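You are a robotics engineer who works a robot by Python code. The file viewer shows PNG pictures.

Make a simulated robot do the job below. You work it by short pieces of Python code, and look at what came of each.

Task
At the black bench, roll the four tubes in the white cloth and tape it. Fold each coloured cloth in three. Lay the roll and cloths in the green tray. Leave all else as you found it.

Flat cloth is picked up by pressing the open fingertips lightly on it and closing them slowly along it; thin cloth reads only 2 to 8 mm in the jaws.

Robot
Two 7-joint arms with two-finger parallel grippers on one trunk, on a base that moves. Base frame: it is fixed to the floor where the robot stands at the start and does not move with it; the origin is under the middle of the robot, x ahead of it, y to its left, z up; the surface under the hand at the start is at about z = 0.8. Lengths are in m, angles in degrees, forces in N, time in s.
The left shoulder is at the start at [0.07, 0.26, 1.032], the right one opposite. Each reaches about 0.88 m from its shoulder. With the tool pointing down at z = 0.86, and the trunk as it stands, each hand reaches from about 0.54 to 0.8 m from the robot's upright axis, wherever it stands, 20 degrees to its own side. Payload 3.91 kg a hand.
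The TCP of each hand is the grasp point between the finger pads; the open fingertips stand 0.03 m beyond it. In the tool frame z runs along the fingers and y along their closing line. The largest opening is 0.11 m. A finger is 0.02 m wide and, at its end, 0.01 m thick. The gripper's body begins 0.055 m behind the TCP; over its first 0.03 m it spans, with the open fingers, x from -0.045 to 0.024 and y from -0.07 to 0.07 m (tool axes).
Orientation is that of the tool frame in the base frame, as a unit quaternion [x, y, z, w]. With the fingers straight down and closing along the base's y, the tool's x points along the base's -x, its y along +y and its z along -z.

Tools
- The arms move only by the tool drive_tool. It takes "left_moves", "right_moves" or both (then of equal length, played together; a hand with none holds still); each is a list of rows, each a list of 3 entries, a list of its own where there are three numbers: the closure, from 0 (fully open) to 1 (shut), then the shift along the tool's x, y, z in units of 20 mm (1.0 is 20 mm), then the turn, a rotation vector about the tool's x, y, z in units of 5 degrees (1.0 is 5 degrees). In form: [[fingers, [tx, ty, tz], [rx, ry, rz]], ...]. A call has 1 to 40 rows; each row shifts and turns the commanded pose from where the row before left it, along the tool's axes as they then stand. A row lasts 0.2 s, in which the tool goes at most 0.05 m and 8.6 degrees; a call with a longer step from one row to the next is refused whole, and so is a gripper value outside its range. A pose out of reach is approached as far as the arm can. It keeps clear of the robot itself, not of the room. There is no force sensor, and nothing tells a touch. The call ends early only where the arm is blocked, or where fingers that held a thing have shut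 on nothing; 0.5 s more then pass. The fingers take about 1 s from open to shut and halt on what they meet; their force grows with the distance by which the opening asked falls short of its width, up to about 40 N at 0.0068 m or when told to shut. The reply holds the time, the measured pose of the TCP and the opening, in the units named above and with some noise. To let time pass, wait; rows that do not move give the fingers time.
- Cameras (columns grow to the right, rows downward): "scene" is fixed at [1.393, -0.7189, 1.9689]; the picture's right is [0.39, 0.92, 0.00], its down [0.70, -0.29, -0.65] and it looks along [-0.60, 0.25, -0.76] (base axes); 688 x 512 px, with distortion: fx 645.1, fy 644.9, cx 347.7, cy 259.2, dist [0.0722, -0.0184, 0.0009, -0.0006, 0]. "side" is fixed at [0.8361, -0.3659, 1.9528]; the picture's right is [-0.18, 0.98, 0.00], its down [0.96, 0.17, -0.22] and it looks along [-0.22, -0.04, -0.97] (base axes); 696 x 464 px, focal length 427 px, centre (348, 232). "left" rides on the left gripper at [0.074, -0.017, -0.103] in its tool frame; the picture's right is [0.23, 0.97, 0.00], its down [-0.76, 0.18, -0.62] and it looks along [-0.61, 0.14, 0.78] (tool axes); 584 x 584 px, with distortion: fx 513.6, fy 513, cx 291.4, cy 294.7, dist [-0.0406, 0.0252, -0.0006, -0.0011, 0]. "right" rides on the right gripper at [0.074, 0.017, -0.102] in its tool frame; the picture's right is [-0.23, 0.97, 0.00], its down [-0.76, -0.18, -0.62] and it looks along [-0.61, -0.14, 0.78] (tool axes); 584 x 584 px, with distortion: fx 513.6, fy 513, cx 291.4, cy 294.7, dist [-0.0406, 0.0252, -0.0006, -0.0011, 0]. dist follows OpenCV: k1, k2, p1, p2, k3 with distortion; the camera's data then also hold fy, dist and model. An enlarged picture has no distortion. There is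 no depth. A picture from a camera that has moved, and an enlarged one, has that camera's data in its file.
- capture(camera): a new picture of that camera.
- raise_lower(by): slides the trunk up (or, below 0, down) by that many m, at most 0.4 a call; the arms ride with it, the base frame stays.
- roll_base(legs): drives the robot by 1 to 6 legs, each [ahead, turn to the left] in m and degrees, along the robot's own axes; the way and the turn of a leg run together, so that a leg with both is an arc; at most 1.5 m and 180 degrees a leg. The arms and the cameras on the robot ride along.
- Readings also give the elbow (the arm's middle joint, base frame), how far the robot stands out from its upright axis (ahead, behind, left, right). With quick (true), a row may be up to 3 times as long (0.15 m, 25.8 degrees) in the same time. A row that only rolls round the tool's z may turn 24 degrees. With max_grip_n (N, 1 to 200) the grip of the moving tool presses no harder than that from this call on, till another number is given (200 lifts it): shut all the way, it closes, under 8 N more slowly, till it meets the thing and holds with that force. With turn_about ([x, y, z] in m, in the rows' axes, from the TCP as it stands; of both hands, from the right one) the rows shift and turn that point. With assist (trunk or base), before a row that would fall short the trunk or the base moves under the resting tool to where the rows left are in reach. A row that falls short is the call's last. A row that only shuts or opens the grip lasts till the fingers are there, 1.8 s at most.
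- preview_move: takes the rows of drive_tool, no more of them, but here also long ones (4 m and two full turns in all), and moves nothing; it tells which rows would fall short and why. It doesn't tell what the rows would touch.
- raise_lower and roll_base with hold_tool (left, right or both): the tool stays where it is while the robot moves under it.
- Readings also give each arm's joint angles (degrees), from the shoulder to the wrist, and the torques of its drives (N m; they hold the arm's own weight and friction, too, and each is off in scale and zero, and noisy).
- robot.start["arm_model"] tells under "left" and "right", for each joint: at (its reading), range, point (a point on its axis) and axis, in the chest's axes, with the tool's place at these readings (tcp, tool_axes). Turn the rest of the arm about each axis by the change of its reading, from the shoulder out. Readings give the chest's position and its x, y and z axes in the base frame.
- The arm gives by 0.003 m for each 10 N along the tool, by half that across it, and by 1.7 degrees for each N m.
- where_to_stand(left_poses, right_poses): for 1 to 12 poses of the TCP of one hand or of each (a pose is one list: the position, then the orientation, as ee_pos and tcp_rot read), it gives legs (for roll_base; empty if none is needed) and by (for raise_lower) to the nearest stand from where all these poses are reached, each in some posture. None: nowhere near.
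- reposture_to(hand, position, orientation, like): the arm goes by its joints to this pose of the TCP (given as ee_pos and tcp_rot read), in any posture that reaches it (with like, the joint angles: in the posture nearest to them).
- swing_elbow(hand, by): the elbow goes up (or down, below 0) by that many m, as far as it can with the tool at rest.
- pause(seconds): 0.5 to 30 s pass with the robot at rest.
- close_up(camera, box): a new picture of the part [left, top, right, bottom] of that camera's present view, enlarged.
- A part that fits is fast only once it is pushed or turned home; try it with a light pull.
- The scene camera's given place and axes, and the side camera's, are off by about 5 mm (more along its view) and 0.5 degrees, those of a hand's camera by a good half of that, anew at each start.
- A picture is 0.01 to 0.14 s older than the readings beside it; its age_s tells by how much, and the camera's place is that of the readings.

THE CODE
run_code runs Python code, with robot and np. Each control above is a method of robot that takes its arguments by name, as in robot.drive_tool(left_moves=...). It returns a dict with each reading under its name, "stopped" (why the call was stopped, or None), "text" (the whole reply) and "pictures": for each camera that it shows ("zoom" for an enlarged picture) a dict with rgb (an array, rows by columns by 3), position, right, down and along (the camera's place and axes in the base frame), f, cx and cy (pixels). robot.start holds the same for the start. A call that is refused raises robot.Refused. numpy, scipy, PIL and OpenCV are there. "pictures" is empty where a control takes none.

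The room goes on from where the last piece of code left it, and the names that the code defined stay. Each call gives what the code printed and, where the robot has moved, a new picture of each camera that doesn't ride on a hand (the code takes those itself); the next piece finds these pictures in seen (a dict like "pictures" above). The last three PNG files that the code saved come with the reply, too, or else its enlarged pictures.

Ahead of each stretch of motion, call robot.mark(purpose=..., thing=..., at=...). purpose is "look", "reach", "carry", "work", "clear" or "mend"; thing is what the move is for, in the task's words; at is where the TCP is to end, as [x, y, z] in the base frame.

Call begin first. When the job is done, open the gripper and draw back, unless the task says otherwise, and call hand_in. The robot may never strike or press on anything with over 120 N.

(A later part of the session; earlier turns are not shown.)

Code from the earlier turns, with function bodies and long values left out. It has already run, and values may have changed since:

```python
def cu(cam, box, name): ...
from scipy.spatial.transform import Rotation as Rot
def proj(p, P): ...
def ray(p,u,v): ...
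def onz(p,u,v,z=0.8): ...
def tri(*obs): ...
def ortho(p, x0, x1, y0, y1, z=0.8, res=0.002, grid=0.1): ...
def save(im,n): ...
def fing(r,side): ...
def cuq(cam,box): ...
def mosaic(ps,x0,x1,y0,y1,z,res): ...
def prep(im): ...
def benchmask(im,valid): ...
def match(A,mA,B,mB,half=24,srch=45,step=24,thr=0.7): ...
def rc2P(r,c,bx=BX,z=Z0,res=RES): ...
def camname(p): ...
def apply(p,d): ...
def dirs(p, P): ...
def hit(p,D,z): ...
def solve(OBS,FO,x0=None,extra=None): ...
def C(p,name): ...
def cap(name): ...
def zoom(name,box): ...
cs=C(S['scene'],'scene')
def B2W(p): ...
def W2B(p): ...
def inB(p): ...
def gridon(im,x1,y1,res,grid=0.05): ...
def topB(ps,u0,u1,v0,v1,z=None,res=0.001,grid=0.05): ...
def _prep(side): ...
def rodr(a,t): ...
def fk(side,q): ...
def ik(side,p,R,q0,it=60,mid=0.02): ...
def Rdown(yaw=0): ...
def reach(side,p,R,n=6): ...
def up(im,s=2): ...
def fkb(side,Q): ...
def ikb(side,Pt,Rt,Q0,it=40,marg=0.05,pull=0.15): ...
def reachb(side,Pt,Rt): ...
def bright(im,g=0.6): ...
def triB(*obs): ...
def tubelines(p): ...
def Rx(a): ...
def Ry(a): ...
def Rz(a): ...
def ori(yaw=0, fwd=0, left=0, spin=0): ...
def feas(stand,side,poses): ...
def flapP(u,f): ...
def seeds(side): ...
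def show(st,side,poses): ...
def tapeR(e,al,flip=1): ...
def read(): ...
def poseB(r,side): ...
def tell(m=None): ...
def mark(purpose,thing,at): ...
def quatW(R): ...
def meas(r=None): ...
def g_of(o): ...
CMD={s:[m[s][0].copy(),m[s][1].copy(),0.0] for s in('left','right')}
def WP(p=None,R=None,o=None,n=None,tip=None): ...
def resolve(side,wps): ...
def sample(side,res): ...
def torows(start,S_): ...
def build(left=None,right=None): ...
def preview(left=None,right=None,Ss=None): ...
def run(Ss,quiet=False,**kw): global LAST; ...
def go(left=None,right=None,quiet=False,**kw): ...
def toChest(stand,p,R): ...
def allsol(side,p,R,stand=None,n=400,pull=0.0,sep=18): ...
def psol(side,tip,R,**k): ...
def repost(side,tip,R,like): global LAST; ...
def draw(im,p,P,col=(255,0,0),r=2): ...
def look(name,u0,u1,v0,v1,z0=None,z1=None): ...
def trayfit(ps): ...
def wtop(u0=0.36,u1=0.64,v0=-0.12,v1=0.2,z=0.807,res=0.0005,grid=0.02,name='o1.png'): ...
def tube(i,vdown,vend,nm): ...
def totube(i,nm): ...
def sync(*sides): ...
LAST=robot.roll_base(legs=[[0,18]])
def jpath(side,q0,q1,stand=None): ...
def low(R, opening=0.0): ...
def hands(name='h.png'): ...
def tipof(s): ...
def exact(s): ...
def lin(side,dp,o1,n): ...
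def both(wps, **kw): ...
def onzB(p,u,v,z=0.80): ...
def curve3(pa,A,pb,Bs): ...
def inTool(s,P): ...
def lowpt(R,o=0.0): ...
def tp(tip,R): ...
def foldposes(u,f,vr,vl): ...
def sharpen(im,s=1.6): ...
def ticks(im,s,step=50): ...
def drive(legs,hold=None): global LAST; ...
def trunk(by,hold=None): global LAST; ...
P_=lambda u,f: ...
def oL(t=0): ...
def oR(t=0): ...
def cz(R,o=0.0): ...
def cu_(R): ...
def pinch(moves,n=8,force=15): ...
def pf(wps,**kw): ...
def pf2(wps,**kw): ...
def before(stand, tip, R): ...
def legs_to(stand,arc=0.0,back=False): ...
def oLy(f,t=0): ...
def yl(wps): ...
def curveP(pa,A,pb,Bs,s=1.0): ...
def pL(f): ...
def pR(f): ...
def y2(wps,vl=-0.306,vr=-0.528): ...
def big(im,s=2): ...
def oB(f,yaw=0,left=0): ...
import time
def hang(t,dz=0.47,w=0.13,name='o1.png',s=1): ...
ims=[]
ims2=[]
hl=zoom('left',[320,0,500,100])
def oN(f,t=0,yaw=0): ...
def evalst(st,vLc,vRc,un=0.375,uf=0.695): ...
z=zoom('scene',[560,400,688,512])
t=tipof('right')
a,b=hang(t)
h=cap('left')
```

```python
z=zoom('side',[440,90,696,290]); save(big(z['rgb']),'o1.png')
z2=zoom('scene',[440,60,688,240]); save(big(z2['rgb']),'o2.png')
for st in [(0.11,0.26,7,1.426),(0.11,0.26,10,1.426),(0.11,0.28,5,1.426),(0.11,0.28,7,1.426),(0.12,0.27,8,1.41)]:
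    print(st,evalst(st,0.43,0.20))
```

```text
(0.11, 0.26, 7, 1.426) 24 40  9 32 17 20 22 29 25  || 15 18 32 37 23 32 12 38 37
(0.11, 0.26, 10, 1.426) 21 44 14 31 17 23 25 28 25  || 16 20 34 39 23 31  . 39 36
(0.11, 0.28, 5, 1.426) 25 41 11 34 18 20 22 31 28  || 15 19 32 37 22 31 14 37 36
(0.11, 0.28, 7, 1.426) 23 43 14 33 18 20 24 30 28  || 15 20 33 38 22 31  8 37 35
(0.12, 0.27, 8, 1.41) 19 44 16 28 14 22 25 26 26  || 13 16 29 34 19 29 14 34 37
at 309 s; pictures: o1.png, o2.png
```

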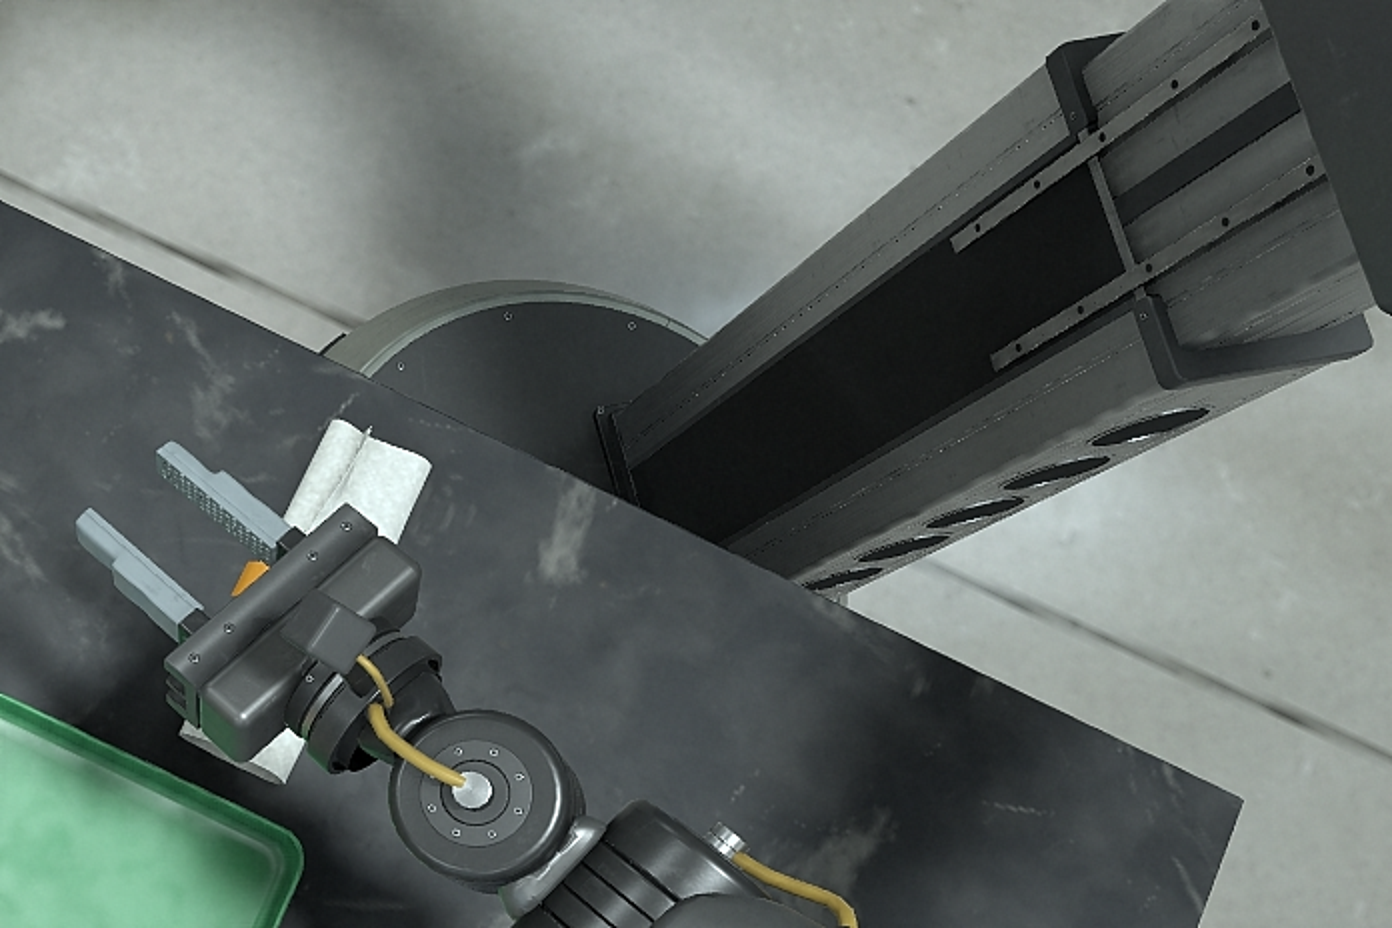

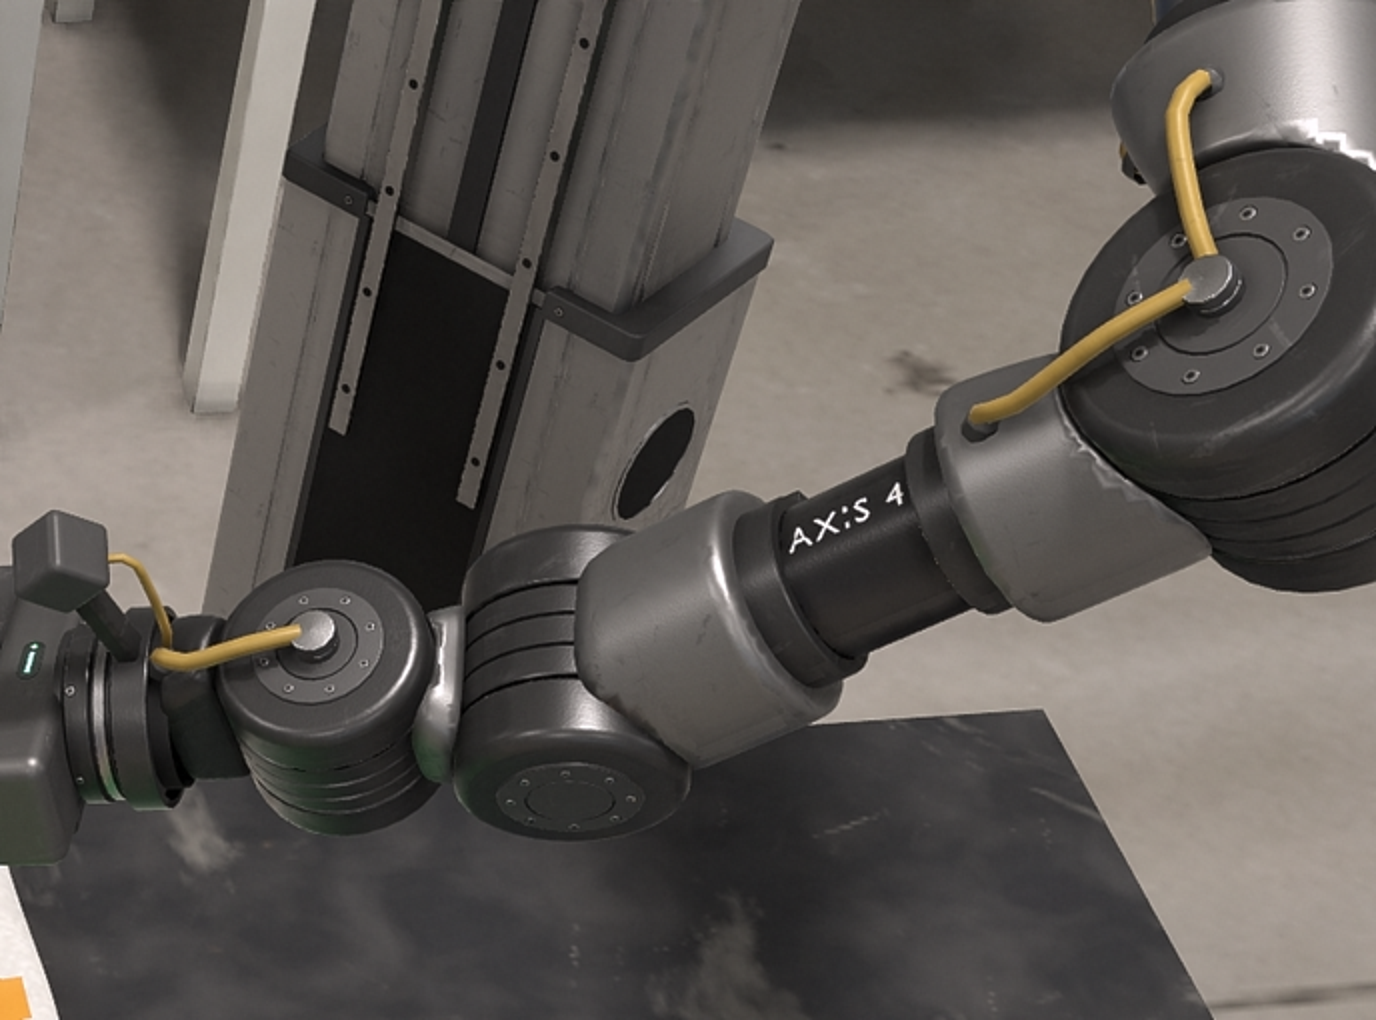

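```python
mark('mend','blue cloth',(0.80,0.08,1.32))
drive([[0.07,-16],[0,38],[-0.075,37]]); tell()
time.sleep(2.5)
t=tipof('right'); a,b=hang(t); save(big(a['rgb']),'o1.png'); save(big(b['rgb']),'o2.png'); h=cap('left'); save(h['rgb'],'o3.png')
```

```text
left tcp [0.6468 0.4534 1.0684] tip [0.6639 0.4305 1.0591] z [ 0.57 -0.76 -0.31] y [-0.8 -0.6  0. ] open 0.0403 q [  72.   42. -123.   98.   25.    1. -110.]
right tcp [0.7684 0.0682 1.3204] tip [0.7952 0.0818 1.3193] z [ 0.89  0.45 -0.04] y [ 0.45 -0.89  0.  ] open 0.0019 q [  27.   34.   -9.  119.  -31.  -37. -123.]
stand [0.108 0.259 6.781 1.426] t 314.1
at 318 s; pictures: scene, side, o1.png, o2.png, o3.png
```

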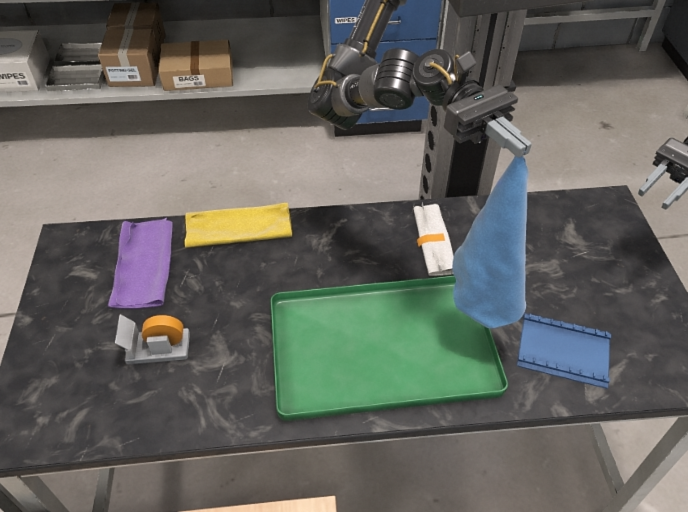

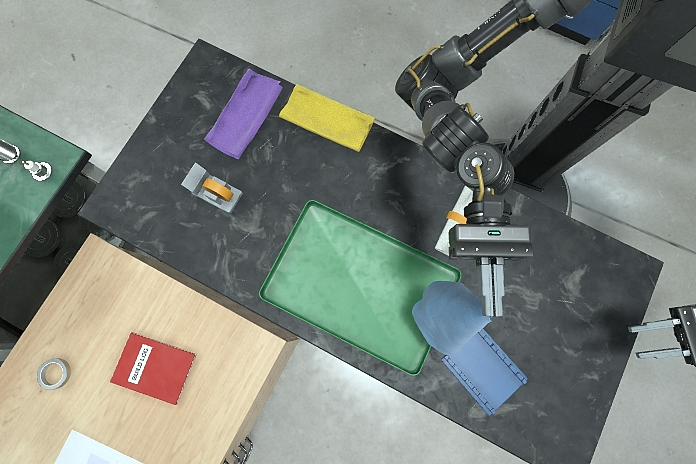

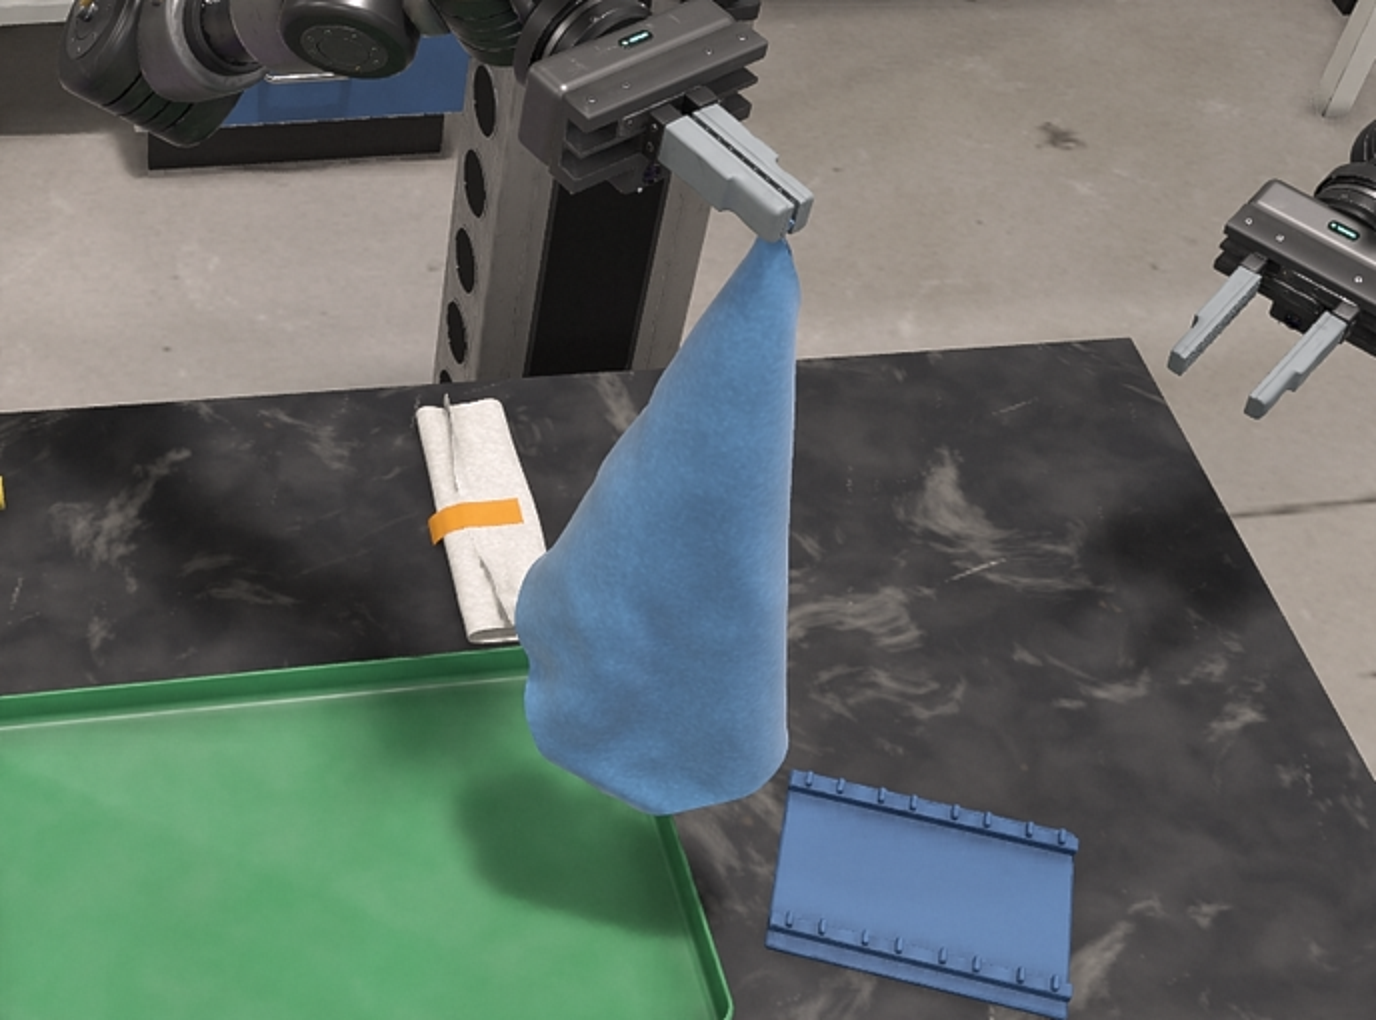

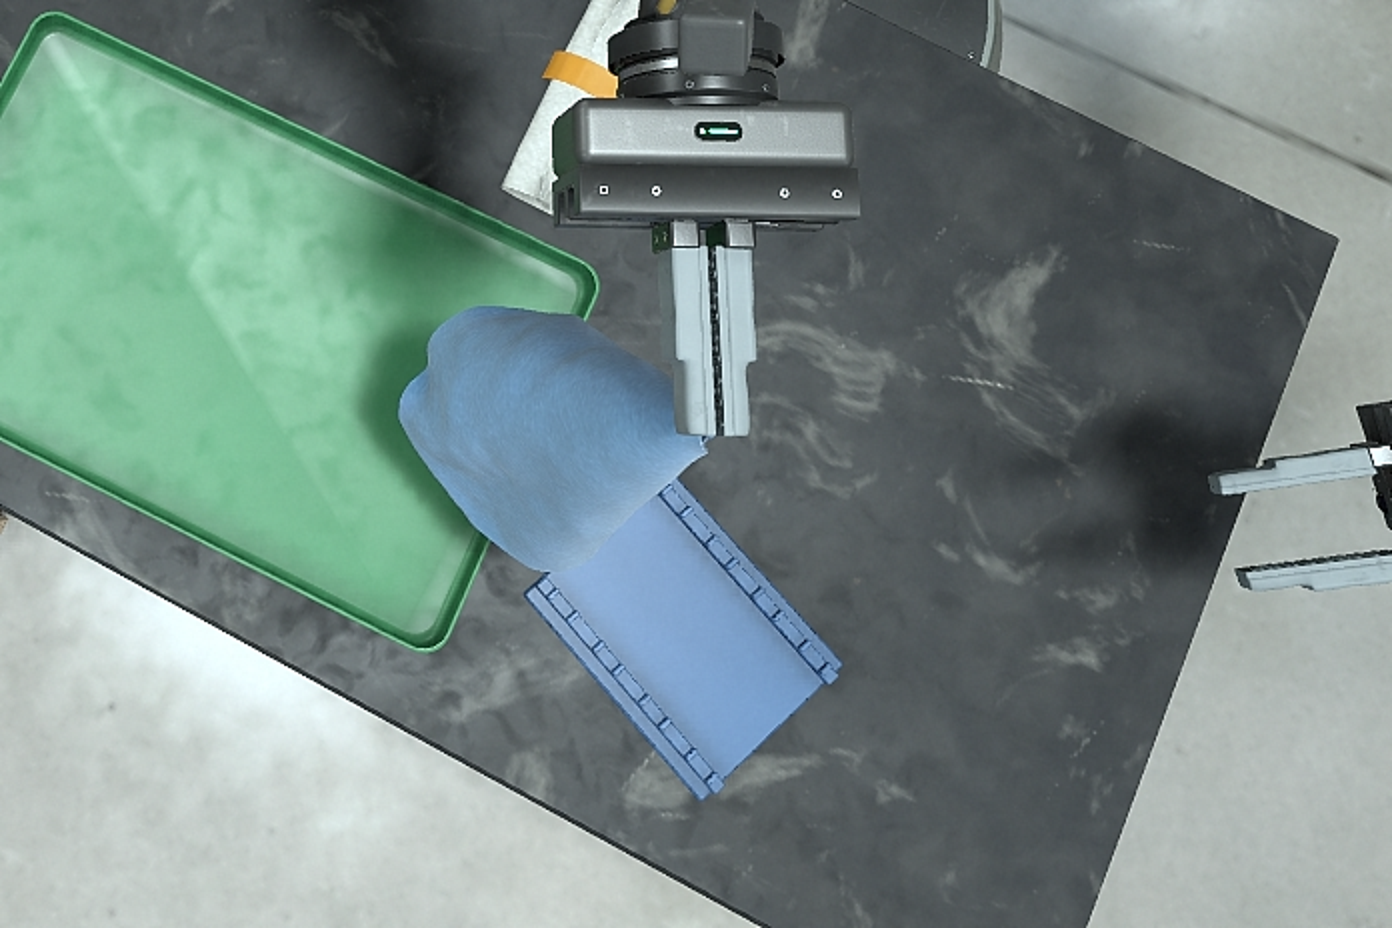

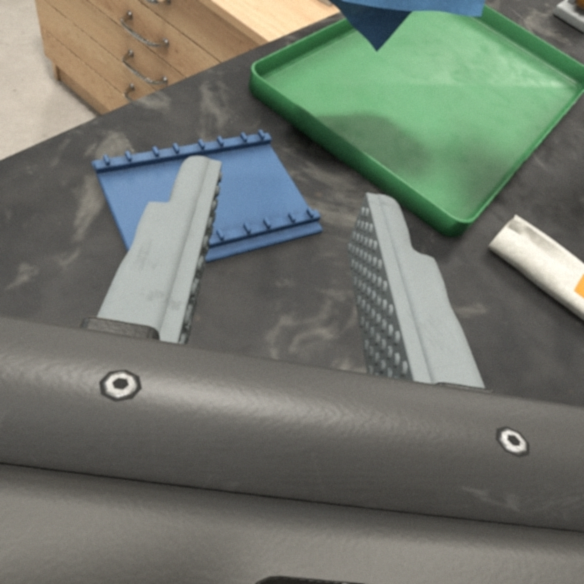

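```python
A=[(645,485),(655,520),(653,570),(662,615),(685,670),(692,750),(688,850),(660,915),(600,965),(540,983)]
Bs=[(946,435),(943,475),(925,520),(908,570),(904,630),(893,700),(865,780)]
P=curveP(ims[-1],A,ims2[-1],Bs,s=2.0); print(P)
A2=[(645,485),(612,468),(590,428),(540,375),(500,330),(440,255)]
print(curveP(ims[-1],A2,ims2[-1],[(946,435),(900,424),(850,413),(800,402),(735,390)],s=2.0))
hl0=[(1063-584,68),(1000-584,53),(960-584,45),(900-584,35),(800-584,22)]
print(curveP(ims2[-1],np.array([(946,435),(943,475),(925,520),(908,570),(904,630),(893,700),(865,780)])/2,hl,hl0))
Lrel=Rz(-20.1)@np.array([-0.0586,0.0326,-0.3264]); print(Lrel)
Lnow=tipof('right')+Rz(26.8)@Lrel; print(Lnow, proj(h,B2W(Lnow)[None]))
```

```text
[[ 0.8646 -0.6462  0.9912]
 [ 0.874  -0.643   0.9876]
 [ 0.8865 -0.6428  0.9833]
 [ 0.9002 -0.6387  0.984 ]
 [ 0.9144 -0.6324  0.9806]
 [ 0.9351 -0.6969  0.8469]
 [ 0.9541 -0.6293  0.9611]]
[[ 0.8645 -0.6463  0.9914]
 [ 0.8683 -0.6503  1.0059]
 [ 0.8728 -0.6479  1.032 ]
 [ 0.877  -0.6486  1.052 ]
 [ 0.8826 -0.6488  1.077 ]]
[[ 0.8634 -0.6455  0.9936]
 [ 0.8765 -0.6399  0.9923]
 [ 0.886  -0.6393  0.9898]
 [ 0.9003 -0.6377  0.9857]
 [ 0.9224 -0.6284  0.9811]]
[-0.0438  0.0508 -0.3264]
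[0.7332 0.1074 0.9929] [[468.4971  17.8033]]
at 318 s; pictures: none, as the robot has not moved
```

```python
Wr=[WP(tip=(0.765,0.25,1.32),R=oB(86,0),n=10)]
Wl=[WP(tip=(0.645,0.335,1.012),R=ori(-28,85,0,-180),o=0.05,n=10)]
r=preview(Wl,Wr)
Lg=np.array([0.765,0.25,1.32])+Lrel; print(Lg)
gt=Lg+np.array([0.028*np.cos(np.radians(-20)),0.028*np.sin(np.radians(-20)),0.012])
Wl2=Wl+[WP(tip=gt,R=ori(-28,85,0,-180),n=4),WP(tip=(0.56,0.27,1.04),R=ori(-25,45,-15,-180),n=10),WP(tip=(0.385,0.17,1.09),R=oN(5,-35),n=10),WP(tip=(0.38,0.30,0.94),R=oN(10,-30),n=7),WP(tip=(0.38,0.44,0.82),R=oN(15,-20),n=7)]
Wr2=Wr+[WP(n=4),WP(tip=(0.765,0.21,1.25),R=ori(0,68,10,180),n=10),WP(tip=(0.695,0.17,1.09),R=ori(0,45,20,180),n=10),WP(tip=(0.695,0.30,0.94),R=ori(0,45,20,180),n=7),WP(tip=(0.695,0.44,0.82),R=ori(0,40,20,180),n=7)]
r=preview(Wl2,Wr2)
```

```text
preview 10 rows: right hand would fall short: row 6, 7, 8, 9, 10 (row 6: joint 5, 7 at its end (1 is at the shoulder); short by 0.01 m and 2.0 degrees; another posture of the arm reaches the last pose; with assist the robot looks for a place from which the rows are in reach)
[0.7212 0.3008 0.9936]
preview 48 rows: right hand would fall short: row 5, 6, 7, 8, 9, 10, 11, 12, 13, 14, 15, 16, 17, 18, 19, 20, 21, 22, 23, 38 (row 5: joint 5, 7 at its end (1 is at the shoulder); short by 0.01 m and 2.0 degrees; another posture of the arm reaches the last pose; with assist the robot looks for a place from which the rows are in reach)
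at 320 s; pictures: scene, side
```

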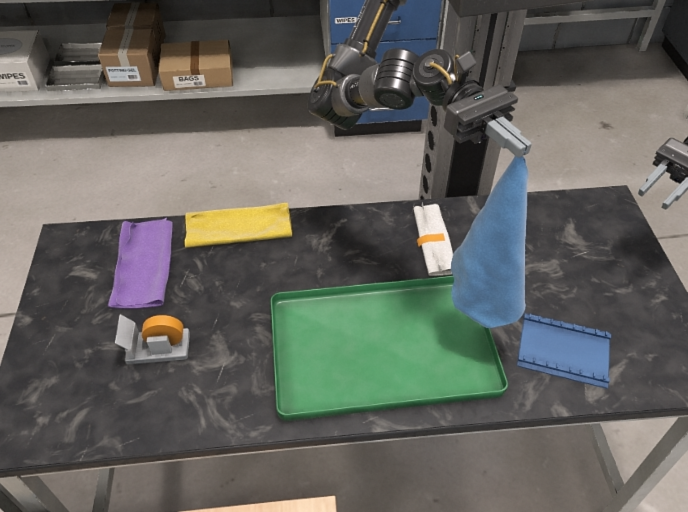

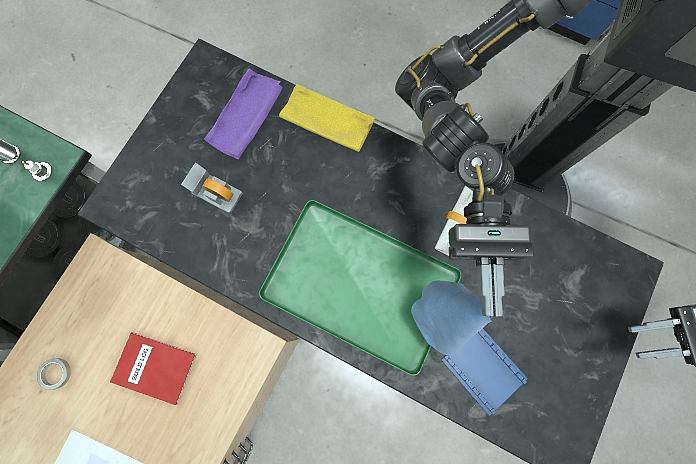

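```python
print(W2B(LAST['right_elbow']))
print('now'); psol('right',tipof('right'),CMD['right'][1])
print('target'); psol('right',(0.765,0.23,1.30),oB(86,5))
for t,f,yaw in (((0.78,0.22,1.30),86,8),((0.78,0.25,1.30),86,15),((0.78,0.20,1.30),86,5),((0.78,0.22,1.30),75,8),((0.78,0.24,1.30),95,10)):
    print(t,f,yaw,end=' '); preview(right=[WP(tip=t,R=oB(f,yaw),n=10)])
```

```text
[ 0.4043 -0.176   1.159 ]
now
    [ 106.   53. -141.  119.   43.  -39. -100.] margin 6 elbow [ 0.48 -0.25  1.47]
    [  94.   58. -122.  119.   32.  -37. -103.] margin 24 elbow [ 0.47 -0.27  1.43]
    [  81.   61. -103.  119.   24.  -36. -106.] margin 24 elbow [ 0.45 -0.28  1.39]
    [  68.   61.  -84.  120.   16.  -36. -108.] margin 24 elbow [ 0.44 -0.28  1.35]
    [  55.   59.  -66.  120.    8.  -36. -111.] margin 24 elbow [ 0.43 -0.28  1.31]
    [  39.   52.  -39.  120.   -6.  -36. -115.] margin 24 elbow [ 0.42 -0.25  1.25]
    [  31.   43.  -21.  119.  -20.  -36. -120.] margin 24 elbow [ 0.41 -0.22  1.19]
    [  27.   28.   -2.  119.  -38.  -38. -126.] margin 24 elbow [ 0.4  -0.15  1.14]
    [-63. 143.  11. 118.  65. -42. -93.] margin 2 elbow [ 0.52 -0.18  1.54]
    [  28.   13.   15.  118.  -57.  -41. -131.] margin 25 elbow [ 0.42 -0.06  1.12]
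    [  33.   -1.   32.  117.  -76.  -45. -136.] margin 7 elbow [0.44 0.03 1.12]
target
    [ 107.   12. -143.  118.   42.  -97.  -81.] margin 4 elbow [ 0.58 -0.01  1.51]
    [ 102.   19. -130.  118.   19.  -96.  -71.] margin 17 elbow [ 0.58 -0.05  1.48]
    [  97.   22. -119.  119.    0.  -96.  -64.] margin 19 elbow [ 0.58 -0.07  1.45]
    [  89.   25. -103.  118.  -24.  -96.  -54.] margin 19 elbow [ 0.58 -0.08  1.41]
    [ 81.  24. -90. 118. -44. -97. -46.] margin 18 elbow [ 0.57 -0.08  1.37]
    [ 72.  22. -75. 116. -66. -99. -38.] margin 16 elbow [ 0.57 -0.06  1.32]
    [ 30.  -6. -42. 116.  68. -48. 143.] margin 16 elbow [0.41 0.09 1.11]
    [ 22. -19. -26. 117.  49. -44. 136.] margin 4 elbow [0.35 0.16 1.11]
(0.78, 0.22, 1.3) 86 8 preview 10 rows: right hand would fall short: row 8, 9 (row 8: joint 5, 7 at its end (1 is at the shoulder); short by 0.006 m and 1.0 degrees; another posture of the arm reaches the last pose; with assist the robot looks for a place from which the rows are in reach)
(0.78, 0.25, 1.3) 86 15 preview 10 rows: every row is in reach
(0.78, 0.2, 1.3) 86 5 preview 10 rows: right hand would fall short: row 8, 9 (row 8: joint 5, 7 at its end (1 is at the shoulder); short by 0.013 m and 2.0 degrees; another posture of the arm reaches the last pose; with assist the robot looks for a place from which the rows are in reach)
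(0.78, 0.22, 1.3) 75 8 preview 10 rows: every row is in reach
(0.78, 0.24, 1.3) 95 10 preview 10 rows: right hand would fall short: row 9 (row 9: joint 5, 7 at its end (1 is at the shoulder); short by 0.007 m and 1.0 degrees; another posture of the arm reaches the last pose; with assist the robot looks for a place from which the rows are in reach)
at 320 s; pictures: scene, side
```

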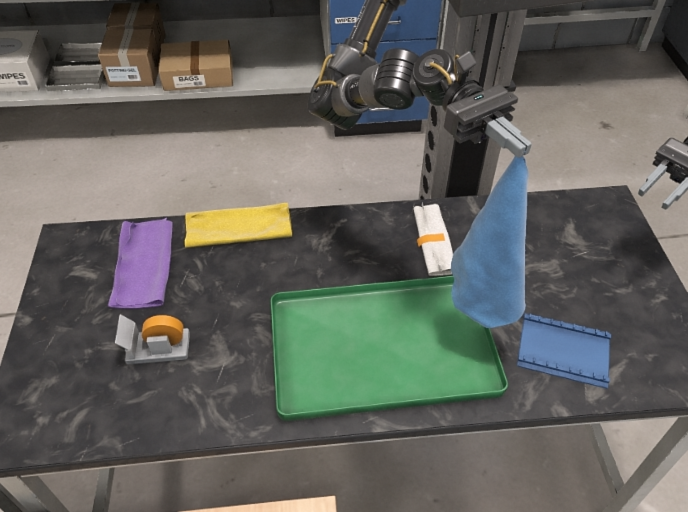

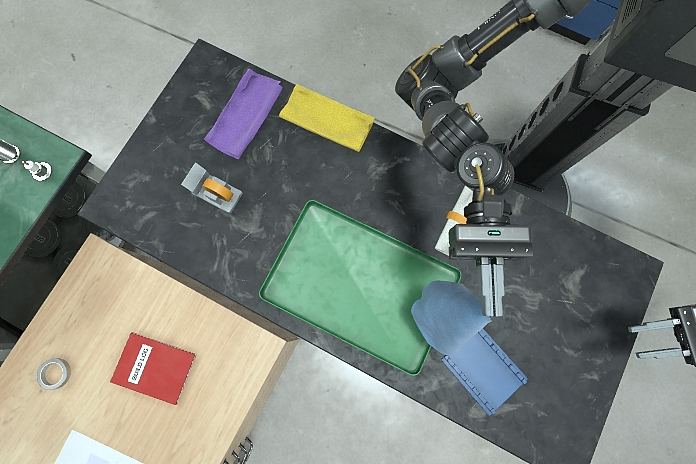

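```python
mark('carry','blue cloth',(0.75,0.24,1.305))
LAST=robot.swing_elbow(hand='right',by=0.17); print(LAST['stopped']); tell()
gR=np.array([0.775,0.24,1.305]); yawR=8
Wr=[WP(tip=gR,R=oB(84,yawR),n=10)]
Lg=gR+Rz(yawR)@Lrel; print(Lg)
yl_=-22; dv=np.array([np.cos(np.radians(yl_)),np.sin(np.radians(yl_)),0])
Wl=[WP(tip=Lg-0.07*dv+[0,0,0.018],R=ori(yl_,85,0,-180),o=0.05,n=10)]
r=preview(Wl,Wr)
gt=Lg+0.028*dv+[0,0,0.012]
Wl2=Wl+[WP(tip=gt,R=ori(yl_,85,0,-180),n=4),WP(tip=(0.56,0.27,1.04),R=ori(-25,45,-15,-180),n=10),WP(tip=(0.385,0.17,1.09),R=oN(5,-35),n=10),WP(tip=(0.38,0.30,0.94),R=oN(10,-30),n=7),WP(tip=(0.38,0.44,0.82),R=oN(15,-20),n=7)]
Wr2=Wr+[WP(n=4),WP(tip=(0.765,0.21,1.25),R=ori(0,68,10,180),n=10),WP(tip=(0.695,0.17,1.09),R=ori(0,45,20,180),n=10),WP(tip=(0.695,0.30,0.94),R=ori(0,45,20,180),n=7),WP(tip=(0.695,0.44,0.82),R=ori(0,40,20,180),n=7)]
r=preview(Wl2,Wr2)
```

```text
None
left tcp [0.6465 0.4541 1.0683] tip [0.6636 0.4313 1.059 ] z [ 0.57 -0.76 -0.31] y [-0.8 -0.6  0. ] open 0.0403 q [  72.   42. -123.   98.   25.    1. -110.]
right tcp [0.7685 0.0691 1.3213] tip [0.7952 0.0826 1.3203] z [ 0.89  0.45 -0.03] y [ 0.45 -0.89  0.  ] open 0.0019 q [  61.   60.  -74.  120.   12.  -36. -110.]
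stand [0.108 0.26  6.781 1.425] t 321.5
[0.7245 0.2842 0.9786]
preview 10 rows: right hand would fall short: row 8, 9 (row 8: joint 5, 7 at its end (1 is at the shoulder); short by 0.015 m and 2.0 degrees; another posture of the arm reaches the last pose; with assist the robot looks for a place from which the rows are in reach)
preview 48 rows: right hand would fall short: row 7, 8, 9, 10, 11, 12, 13, 14, 15, 16, 17, 18, 19, 20, 21, 22, 23, 37 (row 7: joint 5, 7 at its end (1 is at the shoulder); short by 0.015 m and 2.0 degrees; another posture of the arm reaches the last pose; with assist the robot looks for a place from which the rows are in reach)
at 322 s; pictures: scene, side
```

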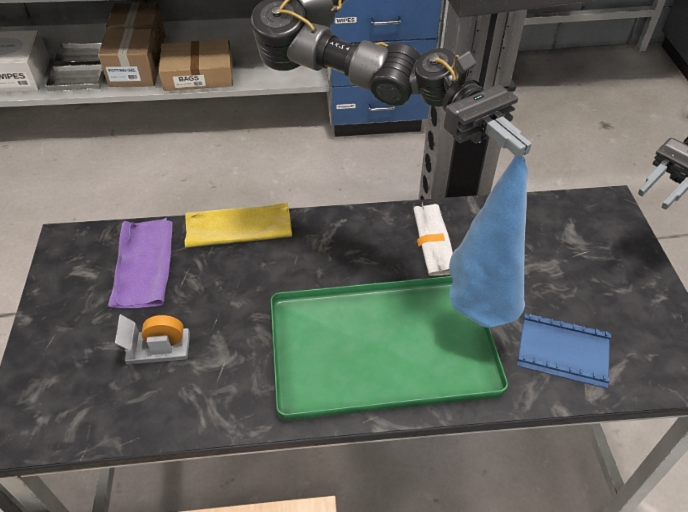

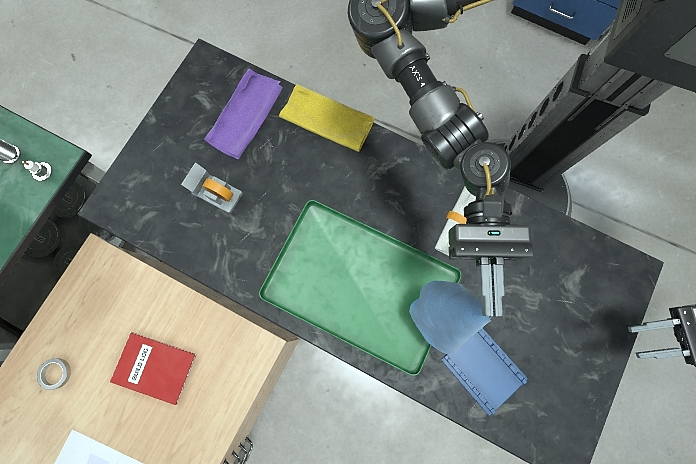

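```python
def seq(gR,fR,yawR,yl_,midR,layR,v0=0.17,layL=((5,-35),(10,-30),(15,-20))):
    Lg=np.array(gR)+Rz(yawR)@Lrel; dv=np.array([np.cos(np.radians(yl_)),np.sin(np.radians(yl_)),0])
    Wl=[WP(tip=Lg-0.07*dv+[0,0,0.018],R=ori(yl_,85,0,-180),o=0.05,n=10),WP(tip=Lg+0.028*dv+[0,0,0.012],n=3),WP(tip=(0.56,0.27,1.04),R=ori(-25,45,-15,-180),n=10),
        WP(tip=(0.385,v0,1.09),R=oN(*layL[0]),n=10),WP(tip=(0.38,v0+0.13,0.94),R=oN(*layL[1]),n=7),WP(tip=(0.38,v0+0.27,0.82),R=oN(*layL[2]),n=7)]
    Wr=[WP(tip=gR,R=oB(fR,yawR),n=10),WP(n=3),WP(tip=(0.765,0.20,1.24),R=midR,n=10),WP(tip=(0.695,v0,1.09),R=layR[0],n=10),WP(tip=(0.695,v0+0.13,0.94),R=layR[1],n=7),WP(tip=(0.695,v0+0.27,0.82),R=layR[2],n=7)]
    return Wl,Wr
for gR,fR,yawR in (((0.78,0.22,1.29),72,10),((0.78,0.22,1.29),80,17),((0.77,0.18,1.29),75,10)):
    for layR in ([ori(15,45,10,180)]*3,[ori(0,45,25,180),ori(10,45,25,180),ori(15,45,25,180)]):
        Wl,Wr=seq(gR,fR,yawR,-22,ori(15,62,5,180),layR); print(gR,fR,yawR,end=' '); preview(Wl,Wr)
```

```text
(0.78, 0.22, 1.29) 72 10 preview 47 rows: left hand would fall short: row 27, 28, 29 (row 27: the arm would meet the other arm; short by 0.02 m and 4.0 degrees; another posture of the arm reaches the last pose; with assist the robot looks for a place from which the rows are in reach)
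right hand would fall short: row 23, 24, 25, 26, 27, 28, 29, 30, 31, 38 (row 23: the arm would meet the robot's body; short by 0.016 m and 2.0 degrees; another posture of the arm reaches the last pose; with assist the robot looks for a place from which the rows are in reach)
(0.78, 0.22, 1.29) 72 10 preview 47 rows: right hand would fall short: row 26, 27, 28, 29, 30, 31, 32, 33, 34, 35, 36, 37, 38, 39, 40 (row 26: the arm would meet the robot's body; short by 0.019 m and 3.0 degrees; another posture of the arm reaches the last pose; with assist the robot looks for a place from which the rows are in reach)
(0.78, 0.22, 1.29) 80 17 preview 47 rows: left hand would fall short: row 26, 27, 28, 29 (row 26: the arm would meet the other arm; short by 0.009 m and 2.0 degrees; another posture of the arm reaches the last pose; with assist the robot looks for a place from which the rows are in reach)
(0.78, 0.22, 1.29) 80 17 preview 47 rows: left hand would fall short: row 27, 28 (row 27: the arm would meet the other arm; short by 0.023 m and 5.0 degrees; another posture of the arm reaches the last pose; with assist the robot looks for a place from which the rows are in reach)
(0.77, 0.18, 1.29) 75 10 preview 47 rows: left hand would fall short: row 27, 28, 29 (row 27: the arm would meet the other arm; short by 0.023 m and 5.0 degrees; another posture of the arm reaches the last pose; with assist the robot looks for a place from which the rows are in reach)
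right hand would fall short: row 23, 24, 25, 26, 27, 28, 29, 30, 31, 38 (row 23: the arm would meet the robot's body; short by 0.014 m and 2.0 degrees; another posture of the arm reaches the last pose; with assist the robot looks for a place from which the rows are in reach)
(0.77, 0.18, 1.29) 75 10 preview 47 rows: right hand would fall short: row 26, 27, 28, 29, 30, 31, 32, 33, 34, 35, 36, 37, 38, 39, 40 (row 26: the arm would meet the robot's body; short by 0.007 m and 1.0 degrees; another posture of the arm reaches the last pose; with assist the robot looks for a place from which the rows are in reach)
at 322 s; pictures: scene, side
```

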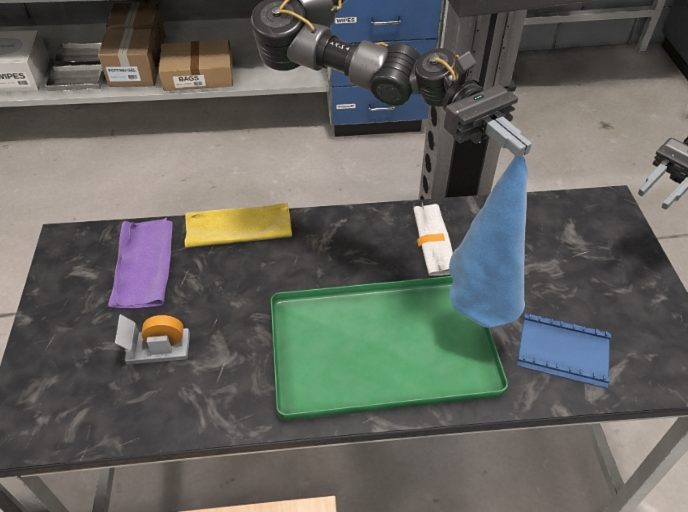

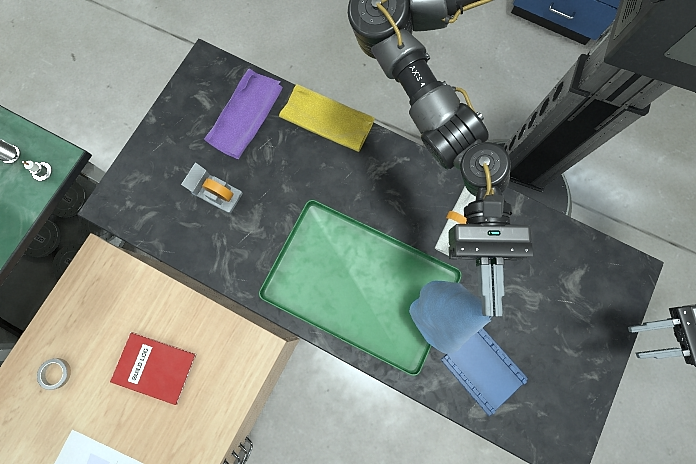

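```python
import io,contextlib,itertools
def pv(left=None,right=None):
    with contextlib.redirect_stdout(io.StringIO()): r=preview(left,right)
    return r['text']
def seq2(gR,fR,yawR,yl_,RR,LL,v0,un=0.385,ve=0.45):
    Lg=np.array(gR)+Rz(yawR)@Lrel; dv=np.array([np.cos(np.radians(yl_)),np.sin(np.radians(yl_)),0])
    vm=(v0+ve)/2
    Wl=[WP(tip=Lg-0.07*dv+[0,0,0.018],R=ori(yl_,85,0,-180),o=0.05,n=10),WP(tip=Lg+0.028*dv+[0,0,0.012],n=3),WP(tip=(0.56,0.29,1.02),R=ori(-25,48,-18,-180),n=10),
        WP(tip=(un,v0,1.07),R=oN(*LL),n=10),WP(tip=(0.38,vm,0.94),R=oN(10,-35),n=6),WP(tip=(0.375,ve,0.82),R=oN(15,-20),n=6)]
    Rm=Rot.from_matrix([oB(fR,yawR),RR]).mean().as_matrix()
    Wr=[WP(tip=gR,R=oB(fR,yawR),n=10),WP(n=3),WP(tip=(0.77,0.21,1.22),R=Rm,n=10),WP(tip=(un+0.31,v0,1.07),R=RR,n=10),WP(tip=(0.695,vm,0.94),R=RR,n=6),WP(tip=(0.69,ve,0.82),R=ori(20,42,10,180),n=6)]
    return Wl,Wr
t0=time.time()
for v0,un in ((0.19,0.39),(0.21,0.40)):
  for RRp in ((30,55,0),(45,55,0),(45,70,0),(25,70,0),(0,55,40)):
    for LL in ((5,-35),(10,-55)):
        tx=pv(*seq2((0.78,0.23,1.30),82,17,-20,ori(*RRp,180),LL,v0,un)); print(v0,RRp,LL,tx[:150].replace('\n',' '))
print(time.time()-t0)
```

```text
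0.19 (30, 55, 0) (5, -35) every row is in reach
0.19 (30, 55, 0) (10, -55) every row is in reach
0.19 (45, 55, 0) (5, -35) every row is in reach
0.19 (45, 55, 0) (10, -55) every row is in reach
0.19 (45, 70, 0) (5, -35) every row is in reach
0.19 (45, 70, 0) (10, -55) every row is in reach
0.19 (25, 70, 0) (5, -35) every row is in reach
0.19 (25, 70, 0) (10, -55) every row is in reach
0.19 (0, 55, 40) (5, -35) every row is in reach
0.19 (0, 55, 40) (10, -55) every row is in reach
0.21 (30, 55, 0) (5, -35) every row is in reach
0.21 (30, 55, 0) (10, -55) every row is in reach
0.21 (45, 55, 0) (5, -35) every row is in reach
0.21 (45, 55, 0) (10, -55) every row is in reach
0.21 (45, 70, 0) (5, -35) every row is in reach
0.21 (45, 70, 0) (10, -55) every row is in reach
0.21 (25, 70, 0) (5, -35) every row is in reach
0.21 (25, 70, 0) (10, -55) every row is in reach
0.21 (0, 55, 40) (5, -35) every row is in reach
0.21 (0, 55, 40) (10, -55) every row is in reach
7.215291261672974
at 322 s; pictures: scene, side
```

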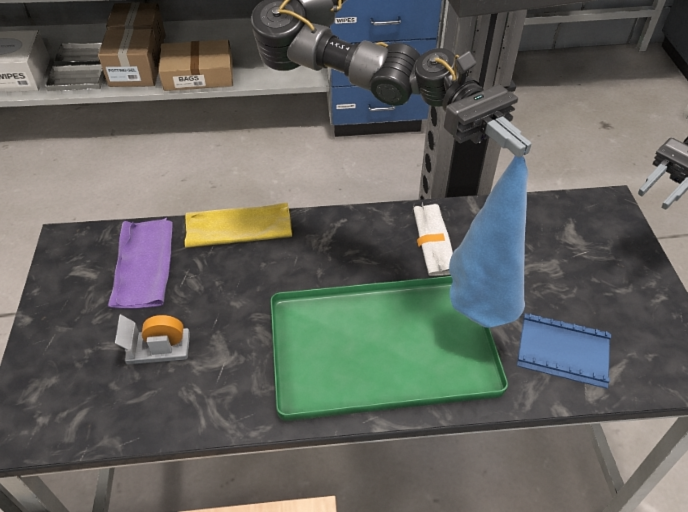

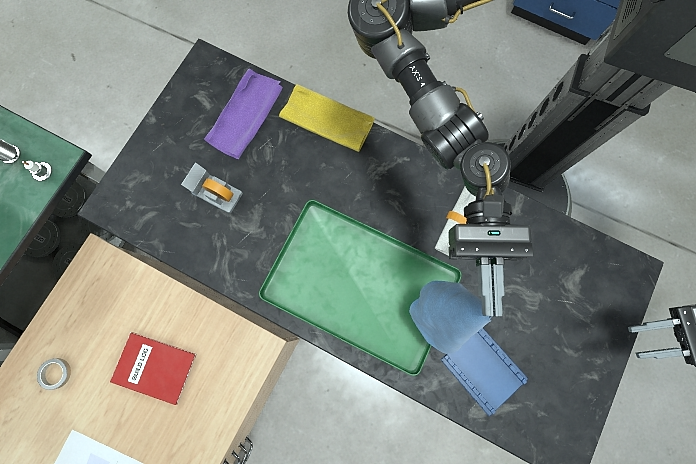

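```python
for yl_ in (-10,-14,-20):
    Wl,Wr=seq2((0.78,0.23,1.30),82,17,yl_,ori(30,55,0,180),(5,-35),0.19,0.39); tx=pv(Wl,Wr); print(yl_,tx[:150])
    if 'every row' in tx: break
if 'every row' in tx:
    mark('reach','blue cloth',Wl[0]['tip'])
    go(Wl[:1],Wr[:1])
    time.sleep(3)
    hs=[]
    for k in range(2): hs.append(cap('left')); time.sleep(0.3)
    save(big(hs[-1]['rgb'][:400]),'o1.png'); print(np.abs(hs[0]['rgb'].astype(float)-hs[1]['rgb']).mean())
    a,b=hang(tipof('right'),w=0.16); save(a['rgb'],'o2.png'); save(b['rgb'],'o3.png')
```

```text
-10 every row is in reach
left tip [0.6534 0.2787 0.9914] err mm [-1.   0.8 -0.1] deg 0.2 open 0.0494 q [  34.    4. -108.   76.   74.  -33. -146.] tq [17.1 -5.8  0.9  5.3  0.7  0.8 -0.3]
right tip [0.7795 0.2309 1.3006] err mm [-0.4  0.8  0.6] deg 0.2 open 0.0019 q [  62.   30.  -82.  118.   45.  -70. -145.] tq [18.4  2.4  8.9  2.5  0.8  1.  -0. ]
10.637501368299244
at 327 s; pictures: scene, side, o1.png, o2.png, o3.png
```

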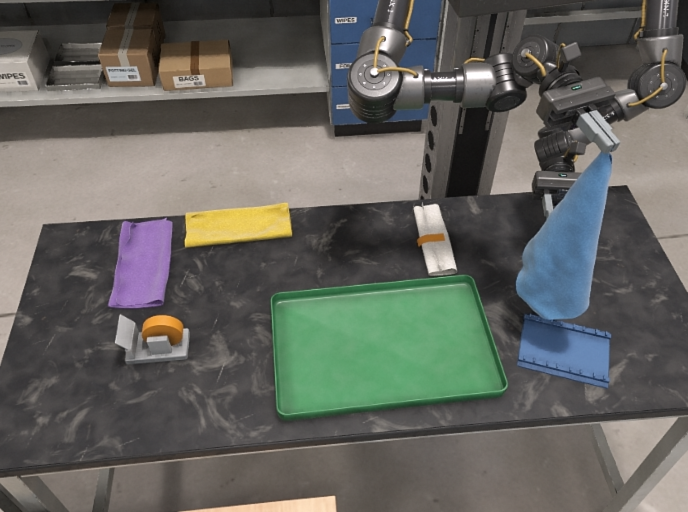

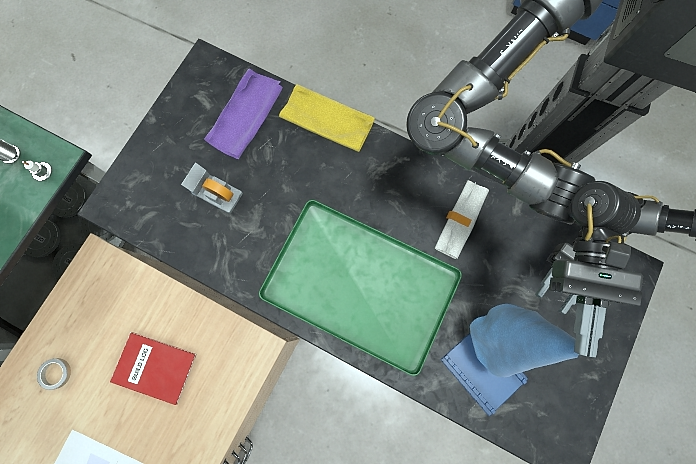

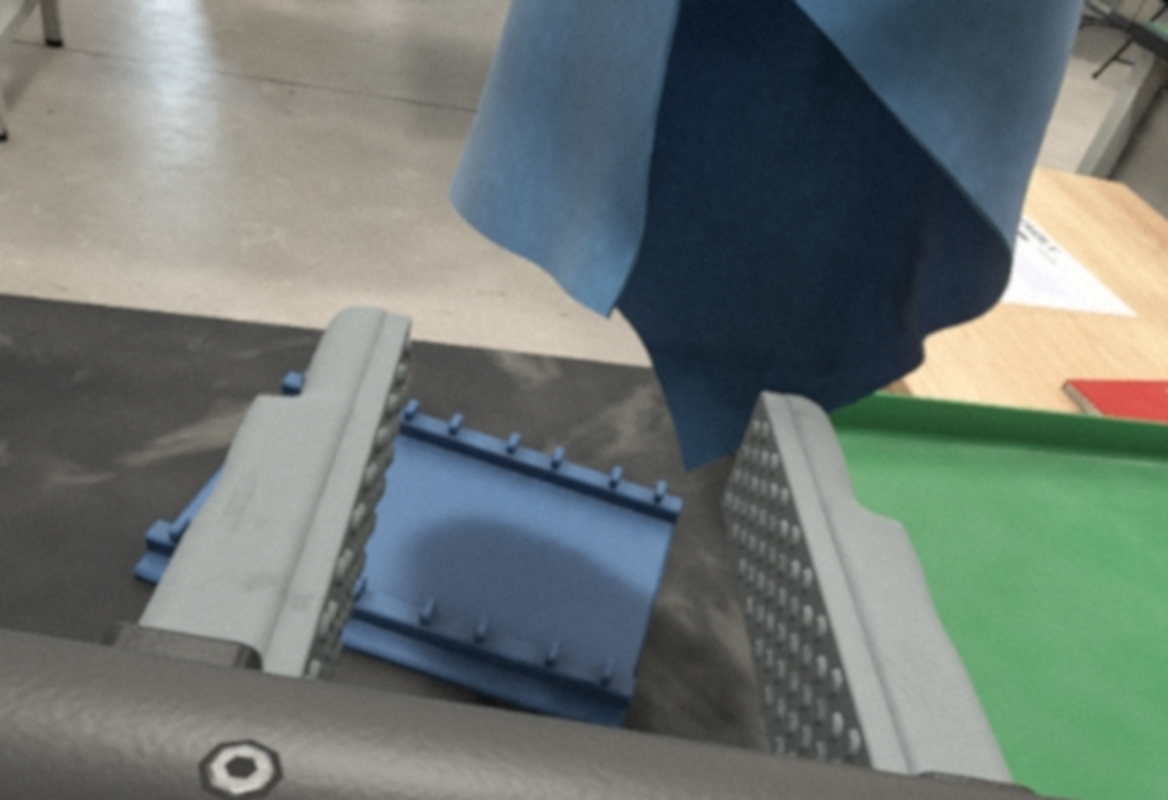

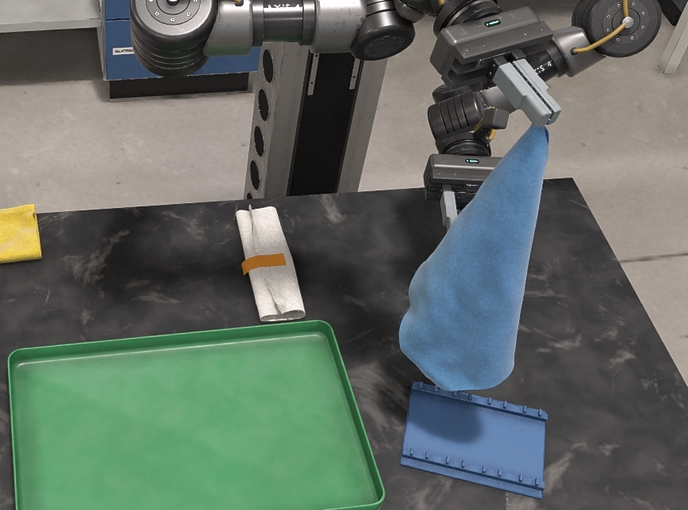

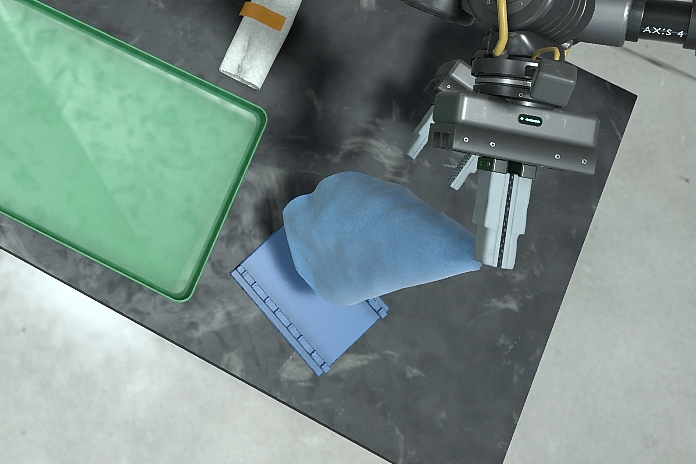

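```python
LAST=robot.pause(seconds=4)
hs=[]
for k in range(4): hs.append(cap('left')); time.sleep(0.25)
print([round(np.abs(hs[0]['rgb'].astype(float)-x['rgb']).mean(),1) for x in hs])
save(np.vstack([np.hstack([big(x['rgb'][20:260,190:480]) for x in hs[:2]]),np.hstack([big(x['rgb'][20:260,190:480]) for x in hs[2:]])]),'o1.png')
print(onzB(hs[-1],305,158,0.974))
```

```text
[np.float64(0.0), np.float64(1.8), np.float64(3.3), np.float64(6.0)]
[0.7165 0.2556 0.974 ]
at 331 s; pictures: scene, side, o1.png
```

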